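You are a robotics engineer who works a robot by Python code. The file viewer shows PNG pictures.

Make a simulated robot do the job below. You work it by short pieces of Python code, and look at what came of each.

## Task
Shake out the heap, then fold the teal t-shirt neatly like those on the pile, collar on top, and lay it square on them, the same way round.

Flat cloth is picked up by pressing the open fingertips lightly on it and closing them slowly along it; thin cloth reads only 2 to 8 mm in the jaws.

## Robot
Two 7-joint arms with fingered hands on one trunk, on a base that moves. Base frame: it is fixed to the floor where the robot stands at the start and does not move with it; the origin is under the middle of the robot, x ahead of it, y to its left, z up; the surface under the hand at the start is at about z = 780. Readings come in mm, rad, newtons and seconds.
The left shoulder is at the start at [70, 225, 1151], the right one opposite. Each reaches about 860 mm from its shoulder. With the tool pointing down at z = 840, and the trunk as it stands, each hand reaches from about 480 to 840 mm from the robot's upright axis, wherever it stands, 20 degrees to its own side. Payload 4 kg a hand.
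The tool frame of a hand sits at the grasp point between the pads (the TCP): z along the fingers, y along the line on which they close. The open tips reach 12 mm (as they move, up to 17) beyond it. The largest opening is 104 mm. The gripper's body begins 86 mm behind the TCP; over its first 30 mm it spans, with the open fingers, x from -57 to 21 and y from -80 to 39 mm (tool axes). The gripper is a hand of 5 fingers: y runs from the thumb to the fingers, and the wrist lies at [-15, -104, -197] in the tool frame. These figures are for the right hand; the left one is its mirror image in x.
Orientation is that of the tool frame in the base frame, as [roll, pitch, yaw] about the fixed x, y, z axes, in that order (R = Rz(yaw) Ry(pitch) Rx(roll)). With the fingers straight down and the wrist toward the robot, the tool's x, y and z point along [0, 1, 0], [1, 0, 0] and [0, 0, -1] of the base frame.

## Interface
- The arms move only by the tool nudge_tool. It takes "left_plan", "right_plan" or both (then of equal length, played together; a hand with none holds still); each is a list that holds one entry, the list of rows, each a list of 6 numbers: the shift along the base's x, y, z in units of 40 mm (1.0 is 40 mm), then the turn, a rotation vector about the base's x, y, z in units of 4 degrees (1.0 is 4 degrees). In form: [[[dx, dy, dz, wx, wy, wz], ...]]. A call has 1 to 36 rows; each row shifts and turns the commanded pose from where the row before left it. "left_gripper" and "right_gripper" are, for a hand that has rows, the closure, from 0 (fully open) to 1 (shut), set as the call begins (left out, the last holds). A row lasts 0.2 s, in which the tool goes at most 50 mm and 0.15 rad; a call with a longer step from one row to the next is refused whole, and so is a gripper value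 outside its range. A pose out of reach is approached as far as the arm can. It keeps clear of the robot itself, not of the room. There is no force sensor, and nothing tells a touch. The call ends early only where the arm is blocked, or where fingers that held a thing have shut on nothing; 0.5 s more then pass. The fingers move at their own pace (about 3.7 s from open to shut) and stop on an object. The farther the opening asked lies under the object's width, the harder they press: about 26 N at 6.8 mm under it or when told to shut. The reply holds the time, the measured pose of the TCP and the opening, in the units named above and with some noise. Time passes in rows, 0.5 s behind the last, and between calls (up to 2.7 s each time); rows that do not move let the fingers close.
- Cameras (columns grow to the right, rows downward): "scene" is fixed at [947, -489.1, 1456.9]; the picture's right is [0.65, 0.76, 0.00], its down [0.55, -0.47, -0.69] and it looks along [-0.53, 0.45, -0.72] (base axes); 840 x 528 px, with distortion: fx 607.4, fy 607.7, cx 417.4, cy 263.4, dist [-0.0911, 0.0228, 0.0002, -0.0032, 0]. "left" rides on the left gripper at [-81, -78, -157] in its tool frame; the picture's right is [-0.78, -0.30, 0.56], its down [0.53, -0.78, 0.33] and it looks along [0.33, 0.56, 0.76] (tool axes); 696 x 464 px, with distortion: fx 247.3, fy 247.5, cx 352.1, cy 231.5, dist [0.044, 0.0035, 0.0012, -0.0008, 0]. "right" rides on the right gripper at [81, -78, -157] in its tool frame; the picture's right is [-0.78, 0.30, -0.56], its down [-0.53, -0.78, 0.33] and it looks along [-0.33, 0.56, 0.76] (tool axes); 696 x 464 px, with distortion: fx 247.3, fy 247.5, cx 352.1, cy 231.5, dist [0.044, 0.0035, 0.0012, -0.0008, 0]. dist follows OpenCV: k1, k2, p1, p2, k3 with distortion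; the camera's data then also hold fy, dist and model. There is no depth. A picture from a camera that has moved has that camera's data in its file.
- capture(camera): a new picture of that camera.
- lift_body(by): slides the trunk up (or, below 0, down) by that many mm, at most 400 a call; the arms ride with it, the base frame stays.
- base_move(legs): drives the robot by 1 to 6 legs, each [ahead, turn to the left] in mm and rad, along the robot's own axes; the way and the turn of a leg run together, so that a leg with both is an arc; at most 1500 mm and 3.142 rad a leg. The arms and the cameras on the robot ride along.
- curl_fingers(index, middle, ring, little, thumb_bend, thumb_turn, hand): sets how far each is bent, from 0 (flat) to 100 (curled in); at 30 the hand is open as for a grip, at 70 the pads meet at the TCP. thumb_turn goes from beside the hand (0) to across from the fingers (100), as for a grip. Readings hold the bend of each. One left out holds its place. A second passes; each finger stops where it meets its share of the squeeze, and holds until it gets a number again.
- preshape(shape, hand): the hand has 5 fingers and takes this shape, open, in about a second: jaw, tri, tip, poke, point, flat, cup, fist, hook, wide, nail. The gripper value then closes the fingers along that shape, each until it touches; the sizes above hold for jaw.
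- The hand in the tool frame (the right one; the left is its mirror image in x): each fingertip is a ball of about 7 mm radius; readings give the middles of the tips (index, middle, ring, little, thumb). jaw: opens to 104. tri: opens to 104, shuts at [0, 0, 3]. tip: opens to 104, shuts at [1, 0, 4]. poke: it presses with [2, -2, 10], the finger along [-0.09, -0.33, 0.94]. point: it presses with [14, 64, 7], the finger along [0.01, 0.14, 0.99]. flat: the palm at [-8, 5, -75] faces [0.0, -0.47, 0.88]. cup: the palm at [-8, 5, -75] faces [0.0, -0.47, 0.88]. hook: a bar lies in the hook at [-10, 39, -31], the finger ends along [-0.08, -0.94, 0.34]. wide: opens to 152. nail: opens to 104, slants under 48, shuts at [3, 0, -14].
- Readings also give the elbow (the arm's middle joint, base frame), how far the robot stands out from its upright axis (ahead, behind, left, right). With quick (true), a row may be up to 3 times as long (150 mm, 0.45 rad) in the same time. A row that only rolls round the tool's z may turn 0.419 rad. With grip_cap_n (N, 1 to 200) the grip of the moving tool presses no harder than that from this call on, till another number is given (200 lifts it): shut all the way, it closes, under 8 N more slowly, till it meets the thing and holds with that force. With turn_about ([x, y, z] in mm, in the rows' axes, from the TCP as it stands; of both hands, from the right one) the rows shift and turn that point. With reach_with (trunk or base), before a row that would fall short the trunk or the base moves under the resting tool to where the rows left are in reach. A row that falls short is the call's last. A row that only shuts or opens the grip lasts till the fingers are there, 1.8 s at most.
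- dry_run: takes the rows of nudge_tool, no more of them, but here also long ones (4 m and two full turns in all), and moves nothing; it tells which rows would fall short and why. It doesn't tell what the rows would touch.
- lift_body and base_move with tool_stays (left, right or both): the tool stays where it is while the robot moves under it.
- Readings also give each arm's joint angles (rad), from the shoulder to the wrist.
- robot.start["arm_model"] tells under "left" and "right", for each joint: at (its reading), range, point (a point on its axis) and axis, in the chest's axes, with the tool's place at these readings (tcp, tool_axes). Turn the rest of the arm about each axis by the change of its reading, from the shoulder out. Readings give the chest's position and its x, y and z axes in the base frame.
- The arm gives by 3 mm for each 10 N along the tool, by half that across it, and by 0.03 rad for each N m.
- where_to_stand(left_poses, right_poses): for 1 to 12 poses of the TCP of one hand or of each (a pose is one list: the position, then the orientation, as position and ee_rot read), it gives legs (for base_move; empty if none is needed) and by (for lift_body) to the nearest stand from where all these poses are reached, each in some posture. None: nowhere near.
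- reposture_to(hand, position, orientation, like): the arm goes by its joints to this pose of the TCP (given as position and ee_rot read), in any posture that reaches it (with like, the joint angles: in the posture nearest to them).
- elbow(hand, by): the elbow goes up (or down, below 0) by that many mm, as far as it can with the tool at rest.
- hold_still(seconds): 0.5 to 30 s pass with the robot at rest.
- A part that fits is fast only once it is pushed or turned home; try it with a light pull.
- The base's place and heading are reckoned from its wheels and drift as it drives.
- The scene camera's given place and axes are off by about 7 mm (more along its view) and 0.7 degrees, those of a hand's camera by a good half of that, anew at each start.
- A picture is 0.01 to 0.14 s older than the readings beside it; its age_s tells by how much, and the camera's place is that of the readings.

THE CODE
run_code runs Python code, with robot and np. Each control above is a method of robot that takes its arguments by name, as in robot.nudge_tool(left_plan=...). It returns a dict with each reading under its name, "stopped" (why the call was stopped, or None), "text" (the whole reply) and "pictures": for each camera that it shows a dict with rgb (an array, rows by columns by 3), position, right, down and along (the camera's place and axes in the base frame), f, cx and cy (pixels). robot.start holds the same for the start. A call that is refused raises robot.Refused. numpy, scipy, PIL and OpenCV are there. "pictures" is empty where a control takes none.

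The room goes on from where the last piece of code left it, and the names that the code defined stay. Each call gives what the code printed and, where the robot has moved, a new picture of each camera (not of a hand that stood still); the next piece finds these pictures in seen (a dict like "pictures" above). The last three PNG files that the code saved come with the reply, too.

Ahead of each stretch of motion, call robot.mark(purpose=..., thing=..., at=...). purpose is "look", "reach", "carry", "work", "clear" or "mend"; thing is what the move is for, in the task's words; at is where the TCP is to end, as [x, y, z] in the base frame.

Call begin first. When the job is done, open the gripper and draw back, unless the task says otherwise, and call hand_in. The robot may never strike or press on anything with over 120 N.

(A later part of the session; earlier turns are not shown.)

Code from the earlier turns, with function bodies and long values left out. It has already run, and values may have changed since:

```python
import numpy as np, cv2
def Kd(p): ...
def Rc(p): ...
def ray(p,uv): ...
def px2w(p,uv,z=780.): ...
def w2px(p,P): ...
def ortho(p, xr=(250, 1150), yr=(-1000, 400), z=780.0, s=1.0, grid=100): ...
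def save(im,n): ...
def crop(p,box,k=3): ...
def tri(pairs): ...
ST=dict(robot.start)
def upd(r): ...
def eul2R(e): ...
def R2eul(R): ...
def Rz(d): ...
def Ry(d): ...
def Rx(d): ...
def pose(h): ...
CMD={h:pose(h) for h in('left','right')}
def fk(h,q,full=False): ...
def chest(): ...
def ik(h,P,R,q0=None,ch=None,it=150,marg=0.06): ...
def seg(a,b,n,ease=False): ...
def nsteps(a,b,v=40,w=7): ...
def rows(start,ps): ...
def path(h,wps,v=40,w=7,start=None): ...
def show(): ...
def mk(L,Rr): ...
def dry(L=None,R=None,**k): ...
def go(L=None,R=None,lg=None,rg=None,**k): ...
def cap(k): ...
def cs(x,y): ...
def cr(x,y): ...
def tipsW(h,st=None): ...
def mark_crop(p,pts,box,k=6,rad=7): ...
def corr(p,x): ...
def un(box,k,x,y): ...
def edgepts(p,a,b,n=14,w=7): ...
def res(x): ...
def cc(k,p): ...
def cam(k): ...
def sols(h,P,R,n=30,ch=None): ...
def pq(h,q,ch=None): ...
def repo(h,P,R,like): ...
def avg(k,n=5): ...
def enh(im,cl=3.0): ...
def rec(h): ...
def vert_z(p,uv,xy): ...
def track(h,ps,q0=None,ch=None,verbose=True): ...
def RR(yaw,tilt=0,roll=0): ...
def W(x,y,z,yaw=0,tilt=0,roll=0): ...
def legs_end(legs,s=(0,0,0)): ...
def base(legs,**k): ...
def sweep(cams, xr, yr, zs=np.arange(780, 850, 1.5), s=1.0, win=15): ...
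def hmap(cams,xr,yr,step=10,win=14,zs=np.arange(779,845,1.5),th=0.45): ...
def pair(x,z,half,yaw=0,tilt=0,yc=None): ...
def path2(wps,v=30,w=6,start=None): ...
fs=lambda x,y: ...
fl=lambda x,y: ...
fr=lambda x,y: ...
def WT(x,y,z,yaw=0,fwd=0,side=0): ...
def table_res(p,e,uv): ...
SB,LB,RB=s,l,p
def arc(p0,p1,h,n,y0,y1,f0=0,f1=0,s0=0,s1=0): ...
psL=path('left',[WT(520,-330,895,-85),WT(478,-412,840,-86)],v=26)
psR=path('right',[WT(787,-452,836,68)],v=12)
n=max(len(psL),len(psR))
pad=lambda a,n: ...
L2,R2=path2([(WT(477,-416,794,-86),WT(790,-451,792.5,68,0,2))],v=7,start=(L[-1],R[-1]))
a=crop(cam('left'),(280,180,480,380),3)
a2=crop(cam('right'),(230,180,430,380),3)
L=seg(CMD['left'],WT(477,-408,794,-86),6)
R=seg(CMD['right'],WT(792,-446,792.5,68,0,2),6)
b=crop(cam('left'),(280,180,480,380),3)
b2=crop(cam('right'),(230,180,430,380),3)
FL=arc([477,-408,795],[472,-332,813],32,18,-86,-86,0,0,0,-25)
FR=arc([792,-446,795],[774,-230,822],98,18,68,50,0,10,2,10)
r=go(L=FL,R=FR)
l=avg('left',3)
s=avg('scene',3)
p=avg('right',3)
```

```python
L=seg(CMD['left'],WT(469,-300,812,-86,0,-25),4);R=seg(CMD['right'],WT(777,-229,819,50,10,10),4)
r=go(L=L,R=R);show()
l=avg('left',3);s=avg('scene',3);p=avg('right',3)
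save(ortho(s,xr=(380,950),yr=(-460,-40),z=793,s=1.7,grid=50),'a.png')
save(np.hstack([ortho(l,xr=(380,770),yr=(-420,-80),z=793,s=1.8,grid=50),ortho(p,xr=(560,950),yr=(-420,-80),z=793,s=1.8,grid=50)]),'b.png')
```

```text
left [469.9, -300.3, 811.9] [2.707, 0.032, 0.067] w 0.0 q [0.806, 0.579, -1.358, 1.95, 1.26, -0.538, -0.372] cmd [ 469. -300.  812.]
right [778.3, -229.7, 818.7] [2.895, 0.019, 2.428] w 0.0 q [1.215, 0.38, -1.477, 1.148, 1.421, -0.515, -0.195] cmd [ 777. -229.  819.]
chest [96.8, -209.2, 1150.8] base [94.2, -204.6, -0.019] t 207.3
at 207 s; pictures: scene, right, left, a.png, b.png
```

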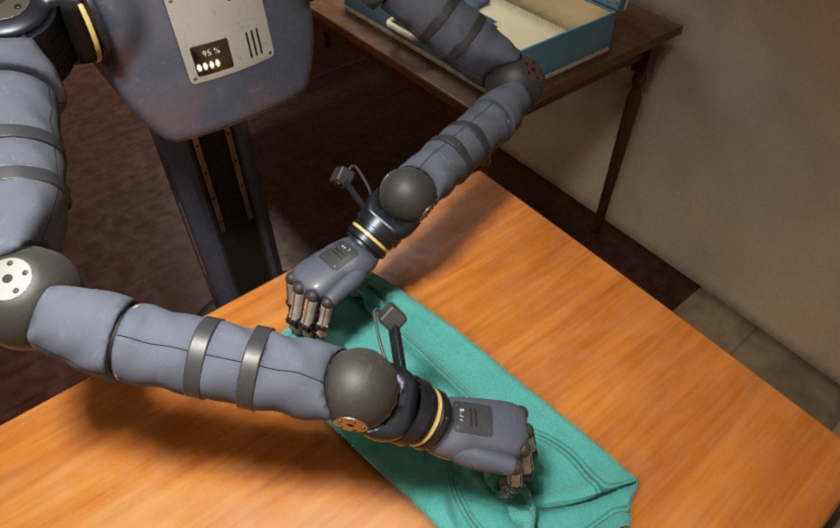

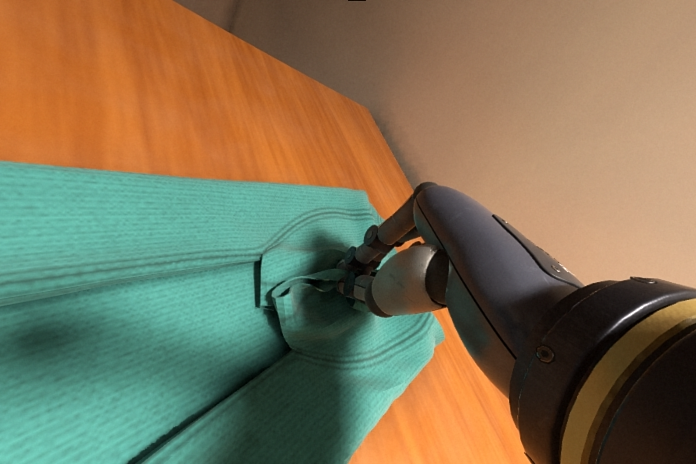

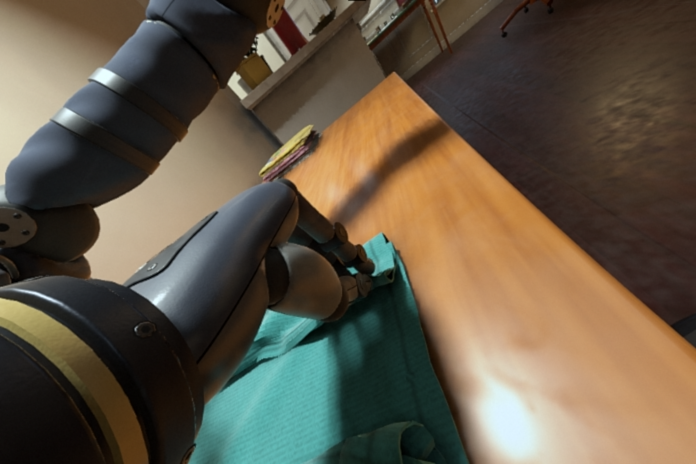

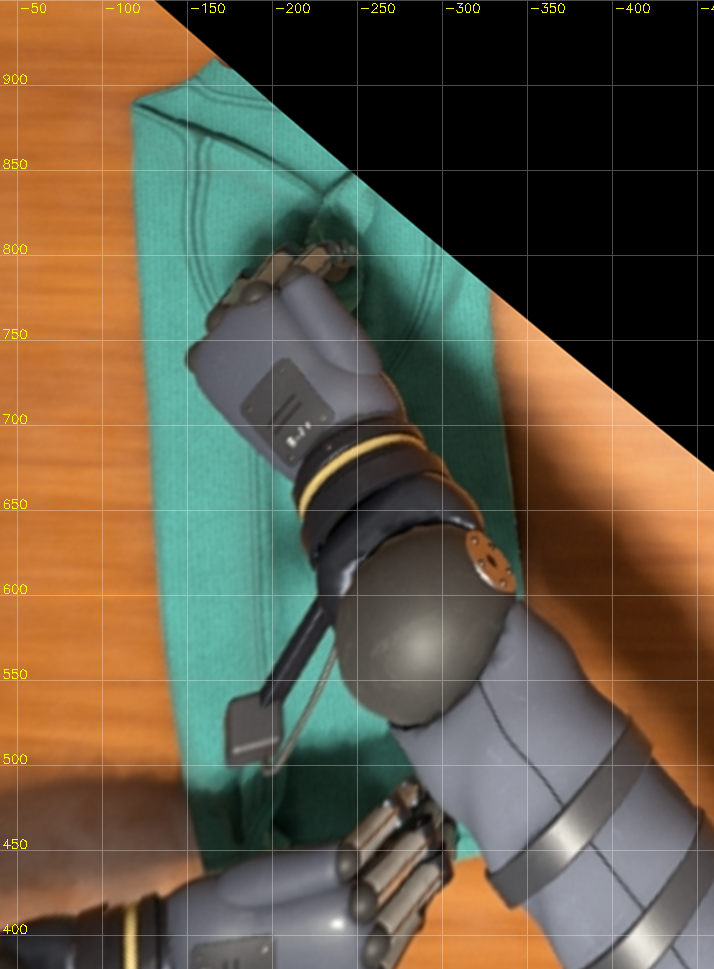

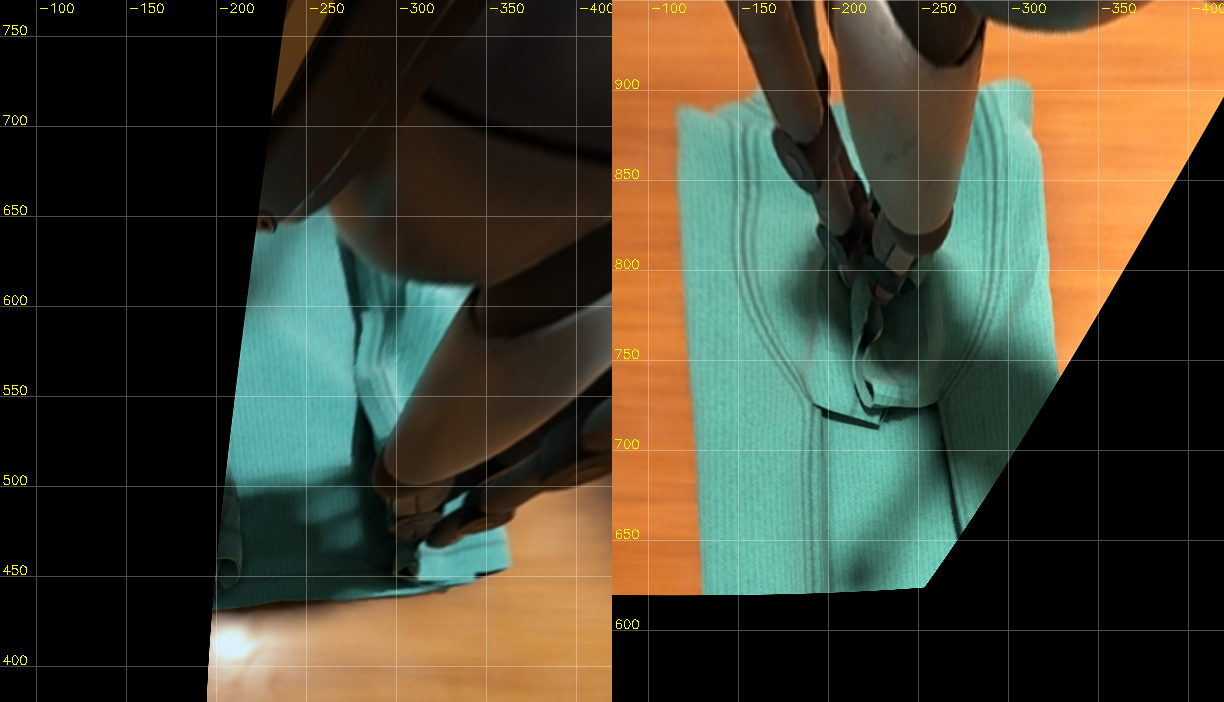

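```python
robot.mark(purpose='clear',thing='teal t-shirt (right fold)',at=[800,-300,880])
aL,aR=WT(469,-297,810,-86,0,-25),WT(778,-227,817,50,10,10)
L=seg(CMD['left'],aL,2)+[aL]*3;R=seg(CMD['right'],aR,2)+[aR]*3
L+=seg(aL,WT(468,-278,848,-86,0,-22),4);R+=seg(aR,WT(779,-212,826,50,10,10),2);R+=seg(R[-1],WT(779,-208,860,50,10,8),2)
R+=path('right',[WT(785,-270,895,40,5,2),WT(812,-296,870,32,0,0)],v=12,start=R[-1])
L+=path('left',[WT(500,-170,895,-72,0,-8),WT(640,-90,905,-50,0,0),WT(800,-135,870,-28,0,0)],v=30,start=L[-1])
print(len(L),len(R))
r=robot.dry_run(**mk(L,R));print(r['text'][:200])
if 'every row is in reach' in r['text']:
    r=go(L=L,R=R,lg=0.64,rg=0.64);show()
    l=avg('left',3);s=avg('scene',3);p=avg('right',3)
    save(ortho(s,xr=(380,950),yr=(-460,-40),z=793,s=1.7,grid=50),'a.png')
    save(np.hstack([ortho(l,xr=(650,960),yr=(-380,-60),z=793,s=2.3,grid=50),ortho(p,xr=(650,960),yr=(-380,-60),z=793,s=2.3,grid=50)]),'b.png')
```

```text
26 19
every row is in reach
left fingertips at the last pose, as now bent (base frame): [[801.0, -143.0, 866.0], [807.0, -125.0, 866.0], [813.0, -110.0, 870.0], [823.0, -98.0, 882.0], [795.0, -131.0, 867.0]
left [800.7, -134.6, 869.7] [-3.136, -0.004, 1.082] w 37.2 q [1.236, 0.389, -1.227, 1.154, 1.038, -1.011, 0.272] cmd [ 800. -135.  870.]
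right [813.5, -295.2, 870.0] [-3.138, 0.0, 2.131] w 37.9 q [1.389, 0.335, -1.497, 0.993, 1.358, -0.848, 0.105] cmd [ 812. -296.  870.]
chest [96.7, -208.7, 1152.0] base [94.2, -204.6, -0.019] t 213.7
at 214 s; pictures: scene, right, left, a.png, b.png
```

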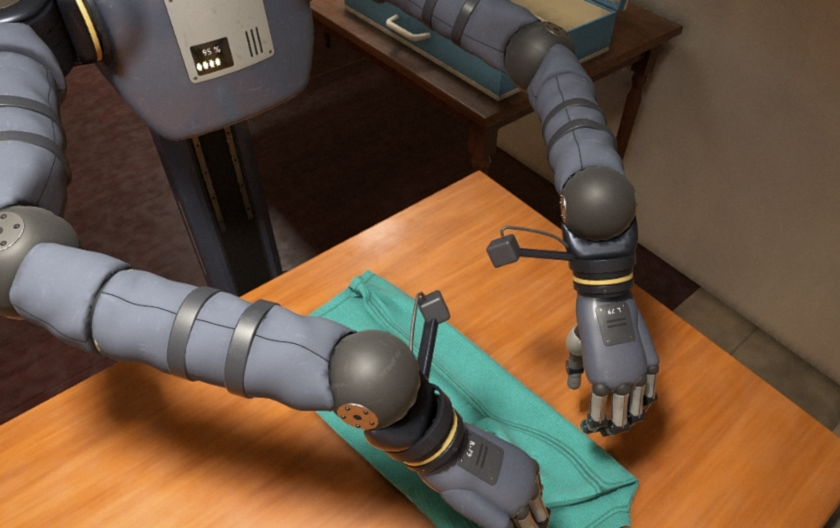

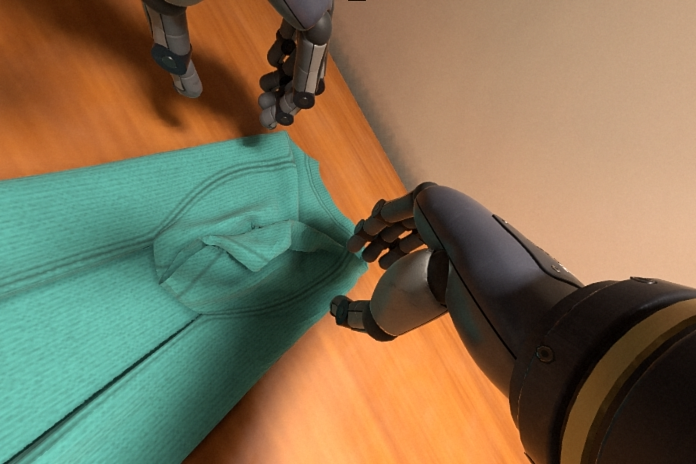

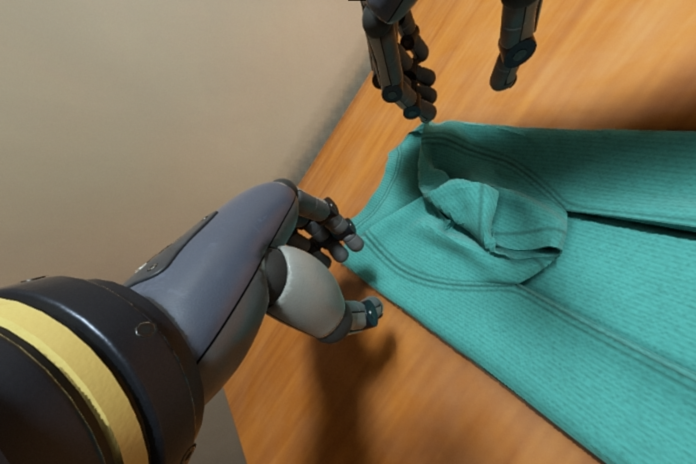

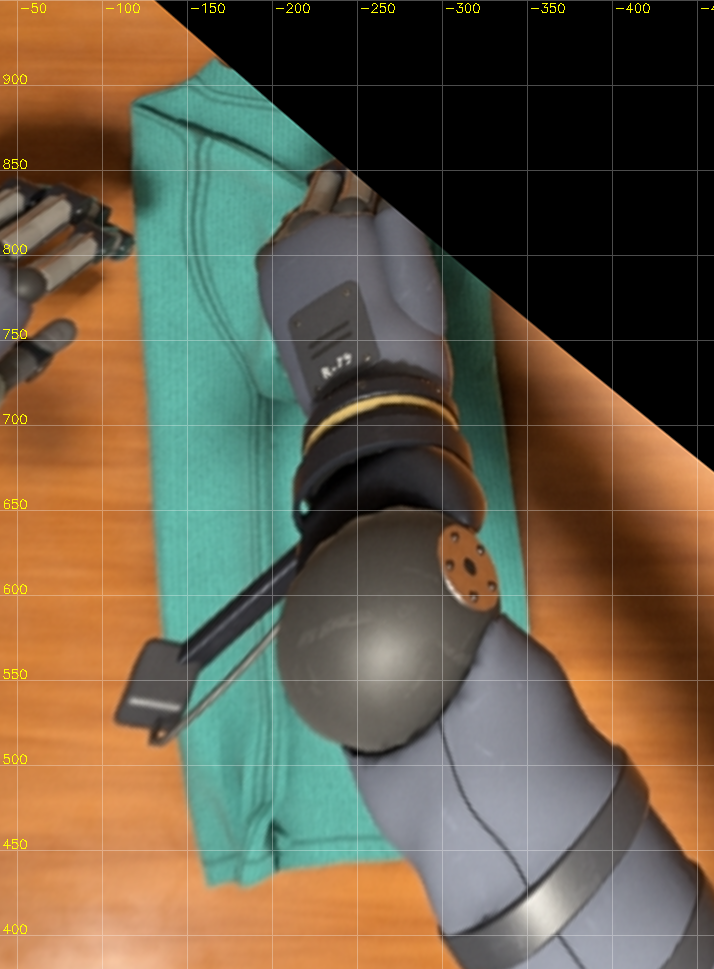

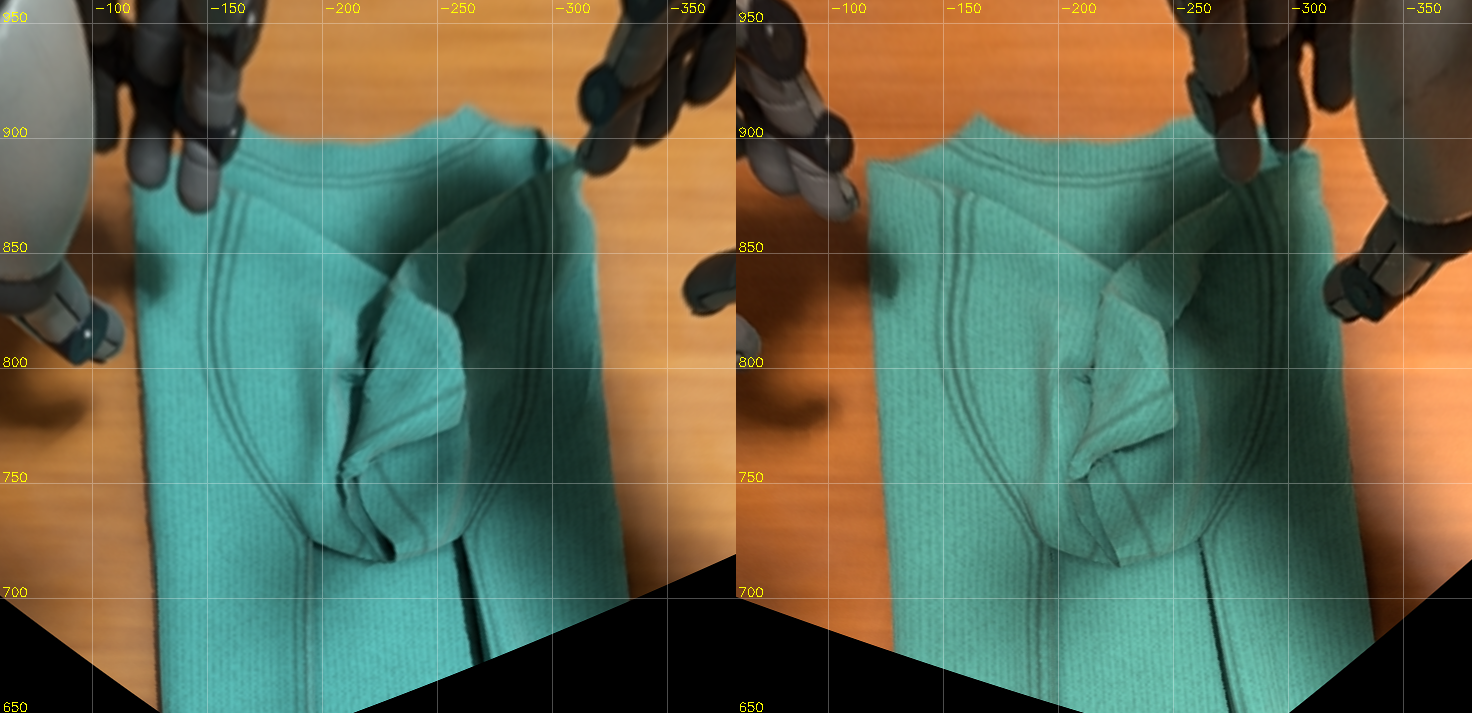

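```python
H,Q=hmap([l,p],(720,900),(-320,-120),zs=np.arange(781,840,1.),th=0.5,win=10)
save(np.hstack([enh(crop(l,(410,150,590,300),4.5),1.5),enh(crop(p,(145,190,325,340),4.5),1.5)]),'a.png')
```

```text
-120 -130 -140 -150 -160 -170 -180 -190 -200 -210 -220 -230 -240 -250 -260 -270 -280 -290 -300 -310 -320
900   59    .   23   16    .   13    5    5   18    5    4    4    9    9   17   27    .    2   59    4   30
890   59    .   34   28    .   26    5    5    4   13   16   18   19   25   31    3    .    .    5    .    .
880    2    2    .   39    .   14   10    8    6    4    6    5   31    8   10   16   51   55   13   14    .
870   14    1    .    .    4   19   17   15   13   14   15   41    7   20   21   24   39   16   23   16    1
860   17   17   10    .   58   20   19   19   16   24   28    9   17   24   24   27   13   10   10   18    1
850   18   19   16   14   13   13   14   18   17   17   41   18   23   28   26   19   25   25   22   18   10
840   15   16   12   12   11   11   10   12   16   18   21   26   23   19   17   17   40   18   16   20   43
830   16   16   11   11   11   11   11   11   13   29    .   29   25    .   19   21   11   11   11   26    .
820   17   17   12   11   11   11   11   14   17   17   27   33    1    .   21    7    7    8    8   26    5
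810   18   17   11   11   11   11    9   14   19   19   22   39   41   59   27    5    8    7    7   24   13
800   18   17   30   11   11   11   11   14   22   23   23   32   41   40   11    .    8    7    7   14   21
790   19   18   27   11   11   11   11   15   21   59   59   34   42   40   15   59    7    8    7   15   34
780   19   18   19   11   11   11   11   17   22   16   18   34   38   41   11    8    8    8    7   16   19
770   18   17   20   11   11   11   10   16   56   18   21   34   33   23   17   14    6    5   36   23    4
760   20   17   20   13   11   11   11   16   53   23   28   22   18   16   19   39    6    4   36   21    7
750   59   18   20    .   11   12   12   17   19   50   17   15   14   17   18    6    7    7    5   16   14
740   19   18   20   37   59   12   13   16   20   19   18   18   21   20    9    8    8   49   16    5    .
730   19   17   20   35   53   12   16   18   20   19   22    .   25   29    9   10   10   13   13   16   17
720   20   18   20   34   56   15   16   17   25   25   29   28   23    1    8   10    8    9   11   14   13
at 214 s; pictures: a.png
```

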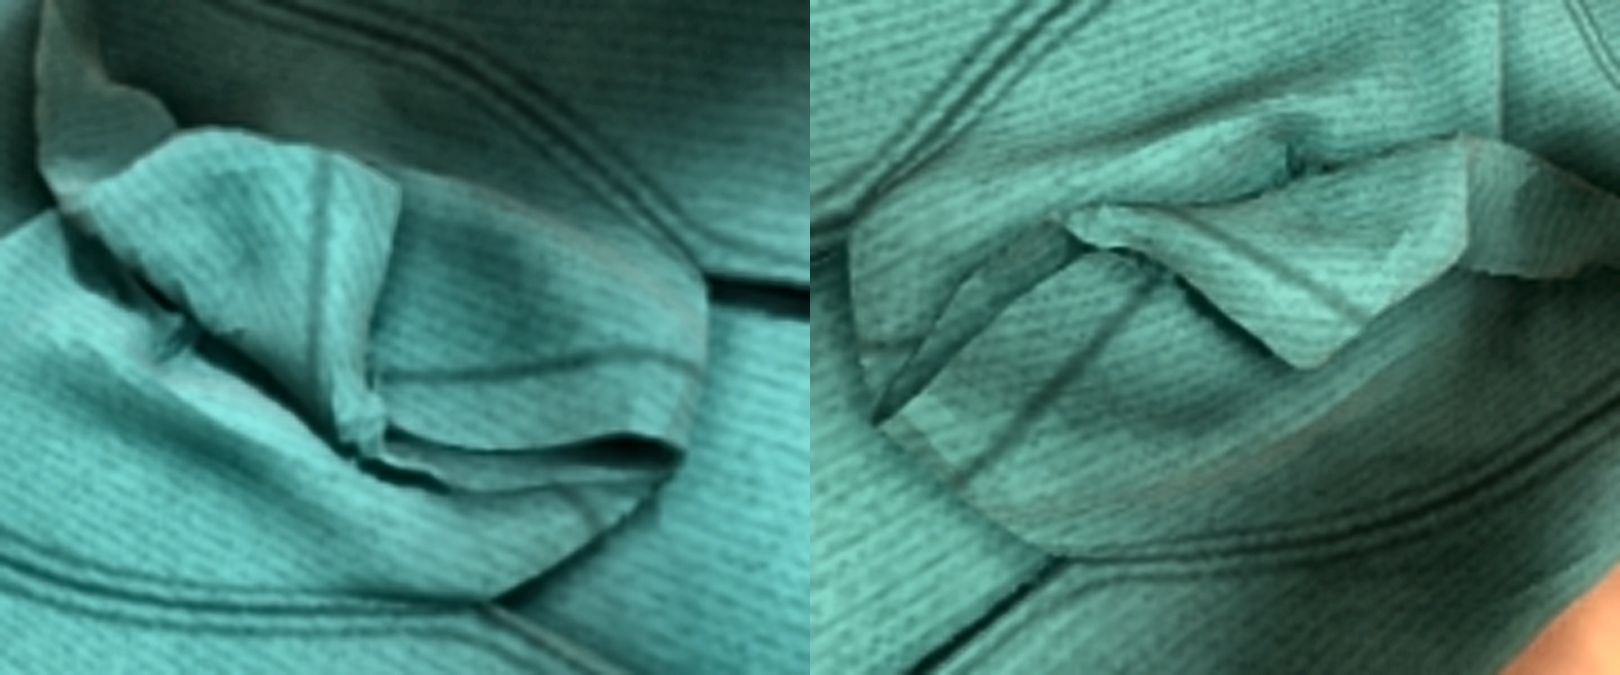

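```python
def at_tip(h,i,P,Rm):
    return (np.array(P,float)-Rm@np.array(ST[h+'_fingertips'][i]),Rm)
Rb=WT(0,0,0,62,8,26)[1]
R=path('right',[at_tip('right',4,[787,-280,832],Rb)],v=14,w=7)
R+=path('right',[at_tip('right',4,[786,-272,808],Rb)],v=9,start=R[-1])
R+=path('right',[at_tip('right',4,[788,-238,810],Rb),at_tip('right',4,[792,-182,812],Rb)],v=10,start=R[-1])
R+=path('right',[at_tip('right',4,[795,-182,850],Rb)],v=14,start=R[-1])
R+=path('right',[WT(812,-296,870,32)],v=24,w=7,start=R[-1])
L=path('left',[WT(800,-40,890,-28)],v=16)
k=len(R)-5;L=pad(L,k)+seg(L[-1],WT(800,-135,870,-28),5)
print(len(R),len(L))
track('right',R);r=robot.dry_run(**mk(L,R));print(r['text'][:200])
if 'every row is in reach' in r['text']:
    robot.mark(purpose='mend',thing='teal t-shirt (flipped cuff corner)',at=[792,-160,822])
    r=go(L=L,R=R);show()
    l=avg('left',3);s=avg('scene',3);p=avg('right',3)
    H,Q=hmap([l,p],(720,900),(-320,-120),zs=np.arange(781,840,1.),th=0.5,win=10)
    save(np.hstack([ortho(l,xr=(650,960),yr=(-380,-60),z=793,s=2.3,grid=50),ortho(p,xr=(650,960),yr=(-380,-60),z=793,s=2.3,grid=50)]),'b.png')
```

```text
28 28
27 [ 812. -296.  870.] 0 0 [ 1.19  0.29 -1.06  1.01  1.04 -1.04  0.02] marg 0.69 j 2 elbow [ 469. -511. 1042.]
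every row is in reach
left fingertips at the last pose, as now bent (base frame): [[821.0, -152.0, 866.0], [829.0, -137.0, 866.0], [837.0, -123.0, 869.0], [847.0, -111.0, 882.0], [777.0, -122.0, 867.0
left [801.4, -134.9, 870.4] [-3.136, -0.004, 1.082] w 37.2 q [1.239, 0.387, -1.223, 1.15, 1.04, -1.014, 0.269] cmd [ 800. -135.  870.]
right [813.0, -295.4, 869.6] [3.14, 0.0, 2.129] w 37.9 q [1.438, 0.342, -1.6, 1.005, 1.428, -0.798, 0.127] cmd [ 812. -296.  870.]
chest [96.8, -209.0, 1150.4] base [94.2, -204.6, -0.019] t 220.2
    -120 -130 -140 -150 -160 -170 -180 -190 -200 -210 -220 -230 -240 -250 -260 -270 -280 -290 -300 -310 -320
900   59    .   25   17    .   13    5    4   19    5    5    7    9    9   15   27    .   59   59    4   30
890   59    .   33   30   30   25    5    4    4   13   14   17   19   25   30    3    .    .    2    .    .
880    5    1    .   42   40   14   10    8    6    5    6   28   31    7   13   14   50   54   16   13    .
870   14    1    .    .   49   19   17   16   12   13   41   40   43   17   22   20   38   56   20   15   11
860   16   15   11    .   57   19   19   19   15   27   53   52   17   21   25   23   25    5   18   16    1
850   17   16   15   13   12   12   13   17   16   15   40   16   22   51   26   18   21   22   18   14    7
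840   15   16   16   11   10   10    9   12   19   17   16   16    1   24   30   14   14   15   13    5   44
830   16   16   11   11   10   13    .   19   22   24   18   19   24   12   10   15   10   10    9   23    .
820   16   17   11   11   11   22   29   30   32   28   29   30   32   14   12   10    9    9    9   14    3
810   17   16   11   10    9   59   34   33   34   34   34   24   22   16   14   11   10   10   10   22   11
800   17   16   29   10    .    .   33   30   26   36   32   26   24   19   14   14   12   10   10   14   20
790   18   17   27   10    .   35   29   27   25   23   22   20   37   22   19   52   12   11    8   15   35
780   18   17   18   11    .   22    3   29   26   43   41   18   49   17   12    9   58    8   29   17   56
770   18   17   18   10   10   14   21   27   29    .   16   13   55   13    7    9    6    7   34   16    2
760   19   17   20   11   10   10   17   24   27    .   17   12   51   31    .    7    7    8   36   18   10
750   59   17   20    .   10   11   53   53   25   24   17   15   12    .    4    6    7    9    4   15   15
740   18   17   20   36   59   11   13   15   19   21   18   17   15   59    8    7    6   54   12   26   16
730   18   17   19   35   54   11   15   17   20   20   21   21   21    8    8    9    8   58   13   12    .
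720   19   17   19   34   56   13   15   17   24   22   24   24   20   55    8   10    7    .   33   13   13
at 220 s; pictures: scene, b.png
```

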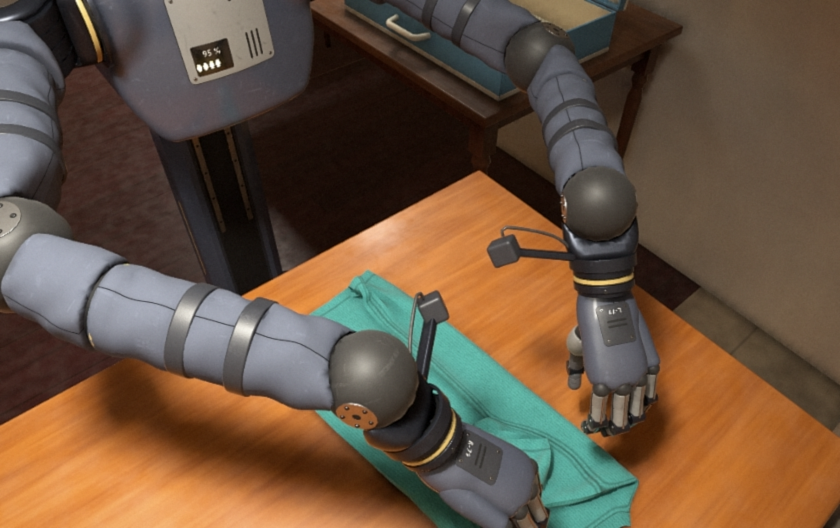

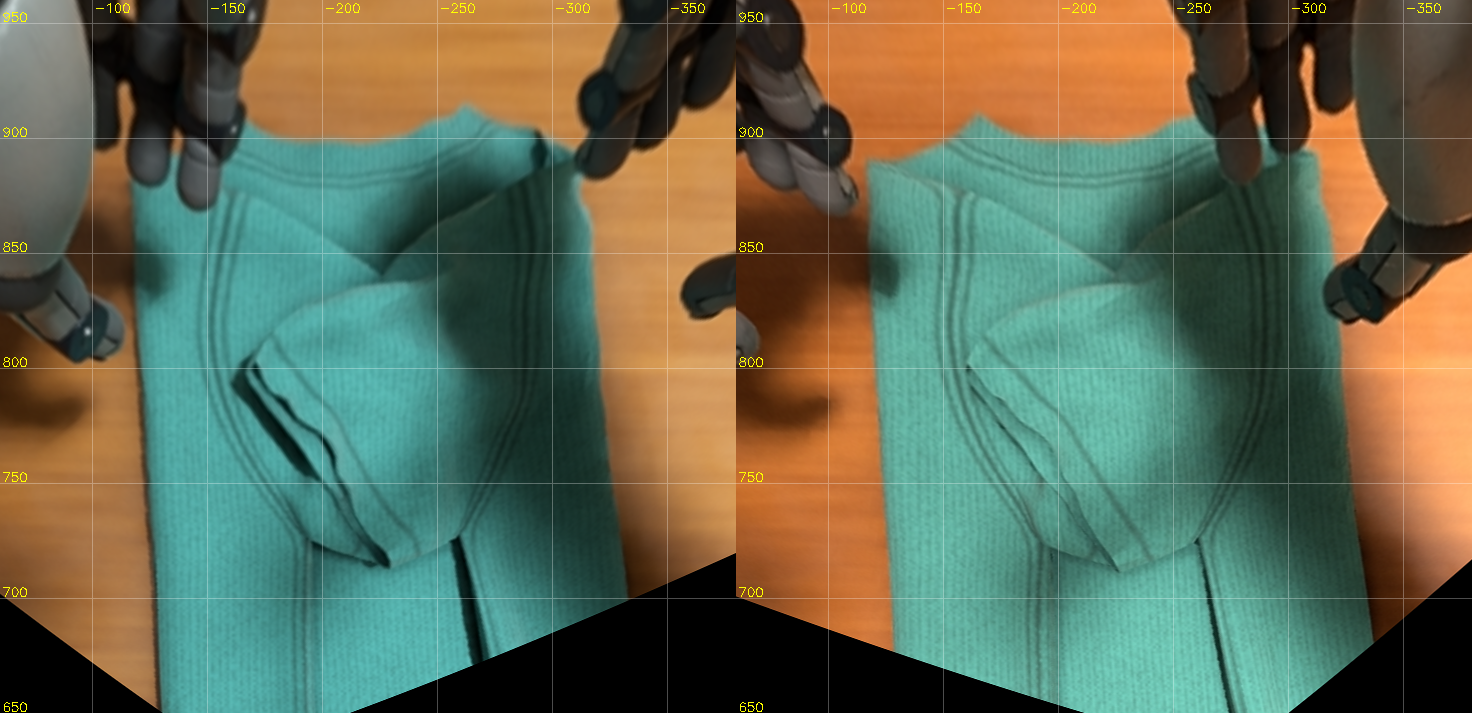

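```python
robot.mark(purpose='reach',thing='teal t-shirt (shoulder corners)',at=[890,-138,794])
r=base([[72,0]]);show()
l=avg('left',3);s=avg('scene',3);p=avg('right',3)
save(np.hstack([ortho(l,xr=(800,960),yr=(-350,-80),z=793,s=2.8,grid=20),ortho(p,xr=(800,960),yr=(-350,-80),z=793,s=2.8,grid=20)]),'b.png')
L,R=path2([(WT(890,-138,830,-10,0,-6),WT(898,-291,830,20,0,6)),(WT(890,-138,794,-10,0,-6),WT(898,-291,794,20,0,6))],v=12)
track('left',L);track('right',R);r=robot.dry_run(**mk(L,R));print(r['text'])
```

```text
left [876.1, -136.2, 868.2] [-3.135, 0.0, 1.082] w 37.2 q [1.239, 0.386, -1.223, 1.148, 1.04, -1.014, 0.267] cmd [ 876.1 -136.2  868.2]
right [887.9, -296.7, 867.0] [-3.14, -0.002, 2.129] w 37.7 q [1.438, 0.34, -1.6, 1.0, 1.431, -0.799, 0.122] cmd [ 887.9 -296.7  867. ]
chest [171.9, -210.6, 1150.3] base [168.6, -212.6, -0.025] t 221.8
6 [ 890. -138.  794.] 0 0 [ 1.09  0.31 -1.17  1.03  0.78 -0.91  0.62] marg 0.71 j 2 elbow [ 529.   98. 1010.]
6 [ 898. -291.  794.] 0 0 [ 1.15  0.26 -1.24  0.88  1.05 -0.79  0.28] marg 0.66 j 2 elbow [ 540. -502. 1025.]
every row is in reach
left fingertips at the last pose, as now bent (base frame): [[913.0, -149.0, 793.0], [916.0, -132.0, 791.0], [918.0, -116.0, 792.0], [924.0, -99.0, 804.0], [862.0, -134.0, 792.0]]
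right fingertips at the last pose, as now bent (base frame): [[919.0, -277.0, 794.0], [924.0, -292.0, 792.0], [930.0, -308.0, 795.0], [937.0, -323.0, 805.0], [871.0, -300.0, 792.0]]
at 222 s; pictures: scene, right, left, b.png
```

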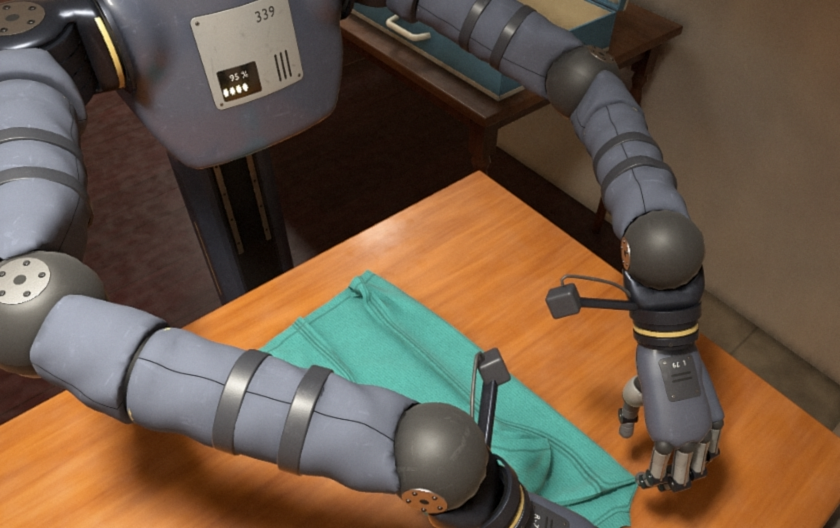

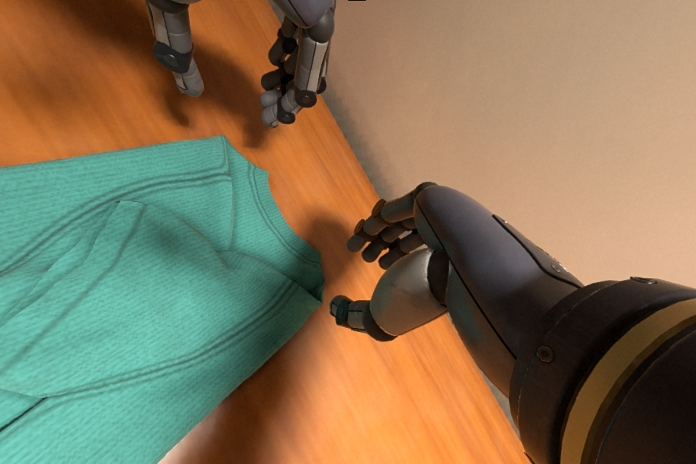

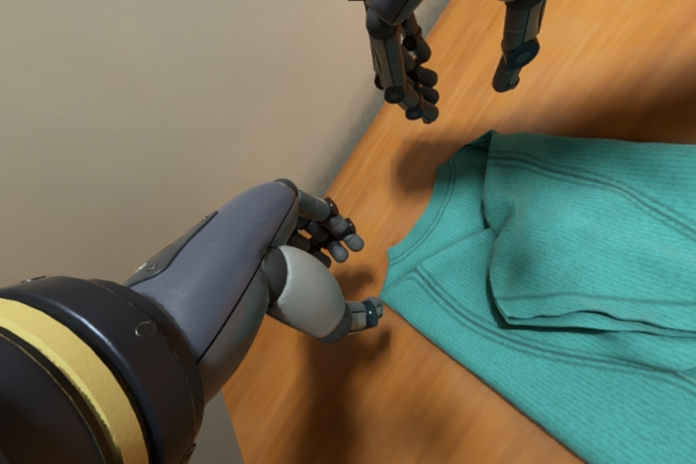

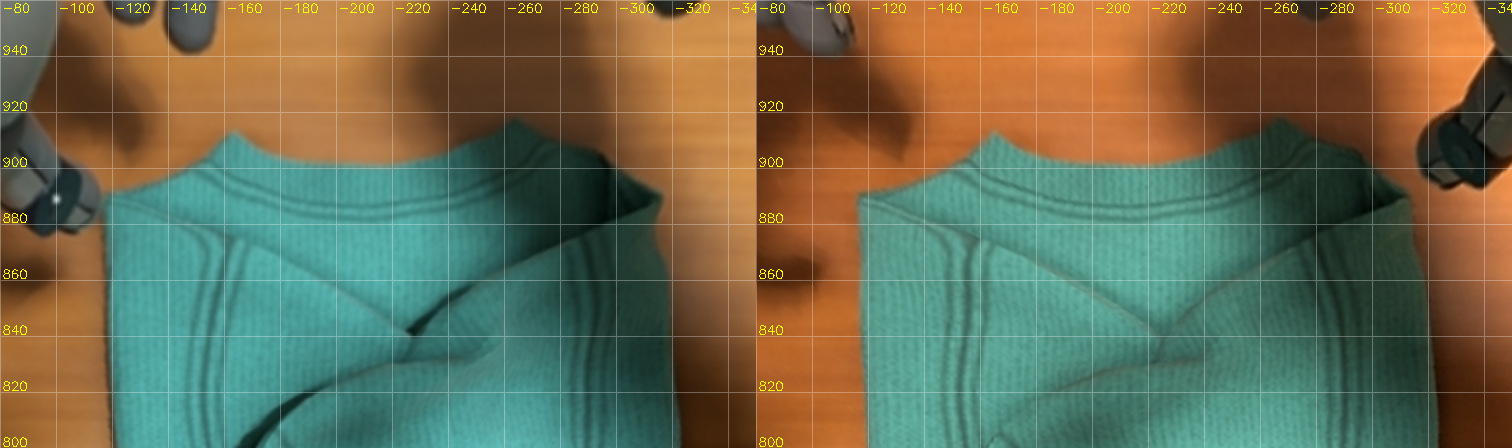

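```python
L,R=path2([(WT(888,-138,825,-10,0,-6),WT(891,-292,825,19,0,6))],v=12,w=5)
L2,R2=path2([(WT(888,-138,794,-10,0,-6),WT(891,-292,793,19,0,6))],v=8,start=(L[-1],R[-1]))
r=go(L=L+L2,R=R+R2,rg=0.58);show()
a=crop(cam('left'),(290,180,490,380),3);a2=crop(cam('right'),(220,180,420,380),3)
L=seg(CMD['left'],WT(882,-137,794,-10,0,-6),6);R=seg(CMD['right'],WT(884,-294,793,19,0,6),7)
r=go(L=pad(L,10),R=pad(R,10),lg=1.0,rg=1.0);show();rec('left');rec('right')
b=crop(cam('left'),(290,180,490,380),3);b2=crop(cam('right'),(220,180,420,380),3)
save(np.vstack([np.hstack([a,b]),np.hstack([a2,b2])]),'a.png')
```

```text
left [885.8, -138.0, 796.1] [3.124, 0.1, 1.4] w 37.2 q [1.11, 0.323, -1.216, 1.047, 0.801, -0.904, 0.653] cmd [ 888. -138.  794.]
right [888.5, -291.8, 795.8] [3.107, -0.096, 1.902] w 43.2 q [1.309, 0.307, -1.625, 0.946, 1.243, -0.651, 0.463] cmd [ 891. -292.  793.]
chest [169.0, -210.6, 1150.5] base [168.3, -212.6, -0.025] t 224.1
left [879.7, -137.1, 796.5] [3.124, 0.1, 1.4] w 0.0 q [1.101, 0.34, -1.216, 1.086, 0.789, -0.915, 0.674] cmd [ 882. -137.  794.]
right [881.8, -293.1, 796.5] [3.105, -0.096, 1.902] w 0.0 q [1.321, 0.33, -1.656, 0.995, 1.227, -0.642, 0.511] cmd [ 884. -294.  793.]
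chest [168.5, -210.5, 1151.0] base [168.3, -212.6, -0.025] t 226.6
left 0.0 [[-7.6, 6.3, 5.4], [9.9, 3.1, 4.2], [27.6, -1.6, -0.7], [42.8, 2.0, -12.7], [-0.9, -8.9, 4.9]] [68.0, 71.0, 72.0, 72.0, 70.0, 100.0]
right 0.0 [[4.9, 4.4, 3.3], [-11.3, 1.9, 5.0], [-26.9, -0.1, 0.8], [-43.3, 1.8, -11.5], [1.0, -7.1, 3.1]] [70.0, 71.0, 72.0, 72.0, 70.0, 100.0]
at 227 s; pictures: scene, right, left, a.png
```

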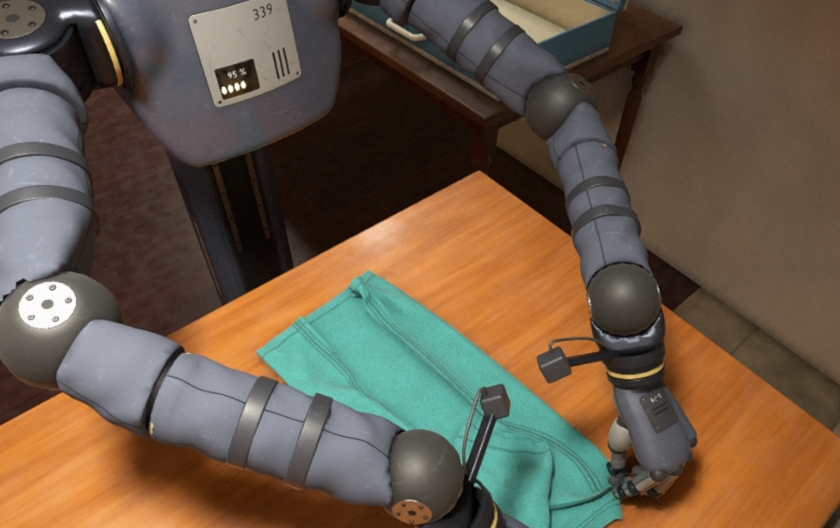

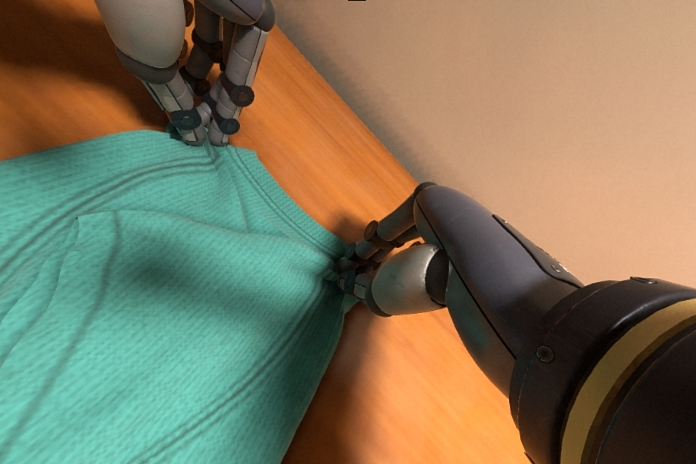

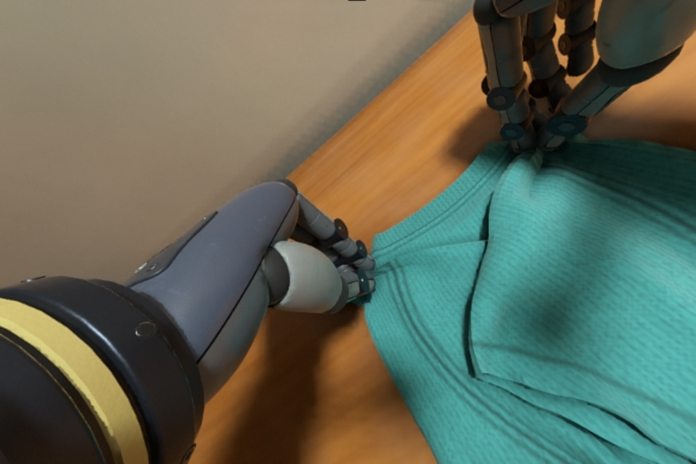

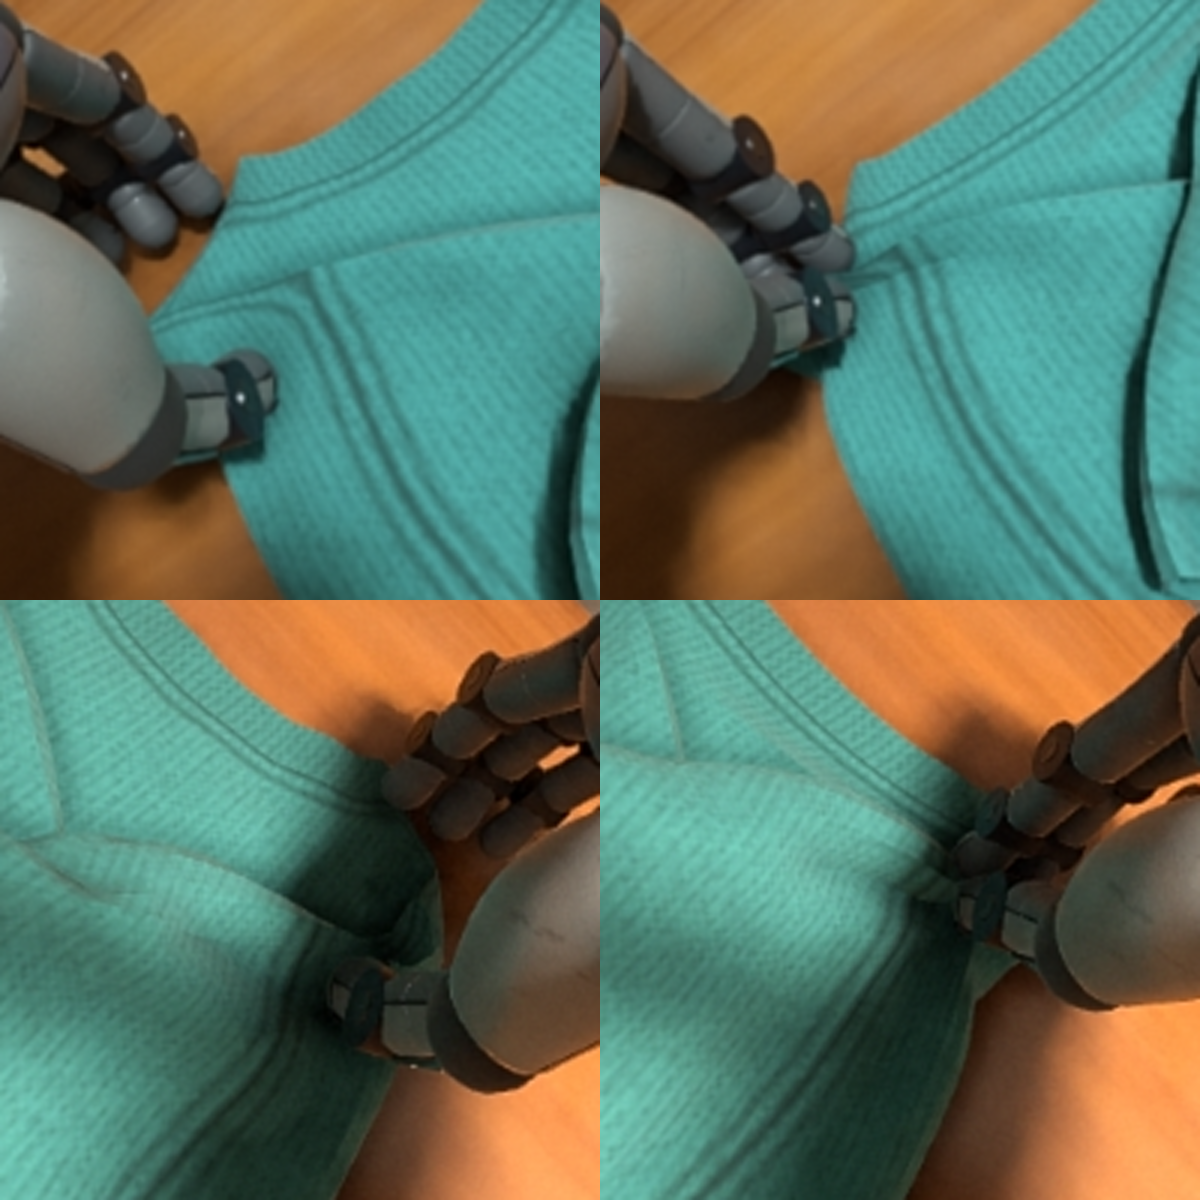

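```python
s=avg('scene',3);SH=s
save(ortho(s,xr=(400,700),yr=(-400,-100),z=792,s=3,grid=20),'a.png')
robot.mark(purpose='work',thing='teal t-shirt (fold the collar half down to the hem)',at=[455,-175,818])
L,R=path2([(WT(878,-137,825,-12,0,-6),WT(882,-294,825,19,0,6)),(WT(852,-139,868,-14,0,-6),WT(860,-296,868,21,0,6))],v=13)
r=go(L=L,R=R);show();rec('left');rec('right')
save(np.hstack([crop(cam('left'),(290,110,620,400),2.3),crop(cam('right'),(90,110,420,400),2.3)]),'b.png')
```

```text
left [849.7, -138.8, 869.5] [3.121, 0.098, 1.324] w 0.0 q [1.176, 0.457, -1.208, 1.349, 0.864, -1.063, 0.688] cmd [ 852. -139.  868.]
right [858.5, -296.5, 870.7] [3.103, -0.096, 1.939] w 0.0 q [1.436, 0.456, -1.632, 1.248, 1.222, -0.77, 0.581] cmd [ 860. -296.  868.]
chest [169.5, -210.6, 1152.0] base [168.3, -212.6, -0.025] t 229.5
left 0.0 [[-7.6, 6.3, 5.4], [9.7, 1.7, 4.6], [27.6, -1.6, -0.7], [42.8, 2.0, -12.7], [-2.0, -7.8, 4.1]] [68.0, 71.0, 72.0, 72.0, 70.0, 100.0]
right 0.0 [[7.2, 4.3, 3.5], [-7.4, 2.1, 5.0], [-26.9, -0.1, 0.8], [-43.3, 1.8, -11.5], [0.9, -7.5, 2.9]] [70.0, 71.0, 72.0, 72.0, 71.0, 100.0]
at 230 s; pictures: scene, right, left, a.png, b.png
```

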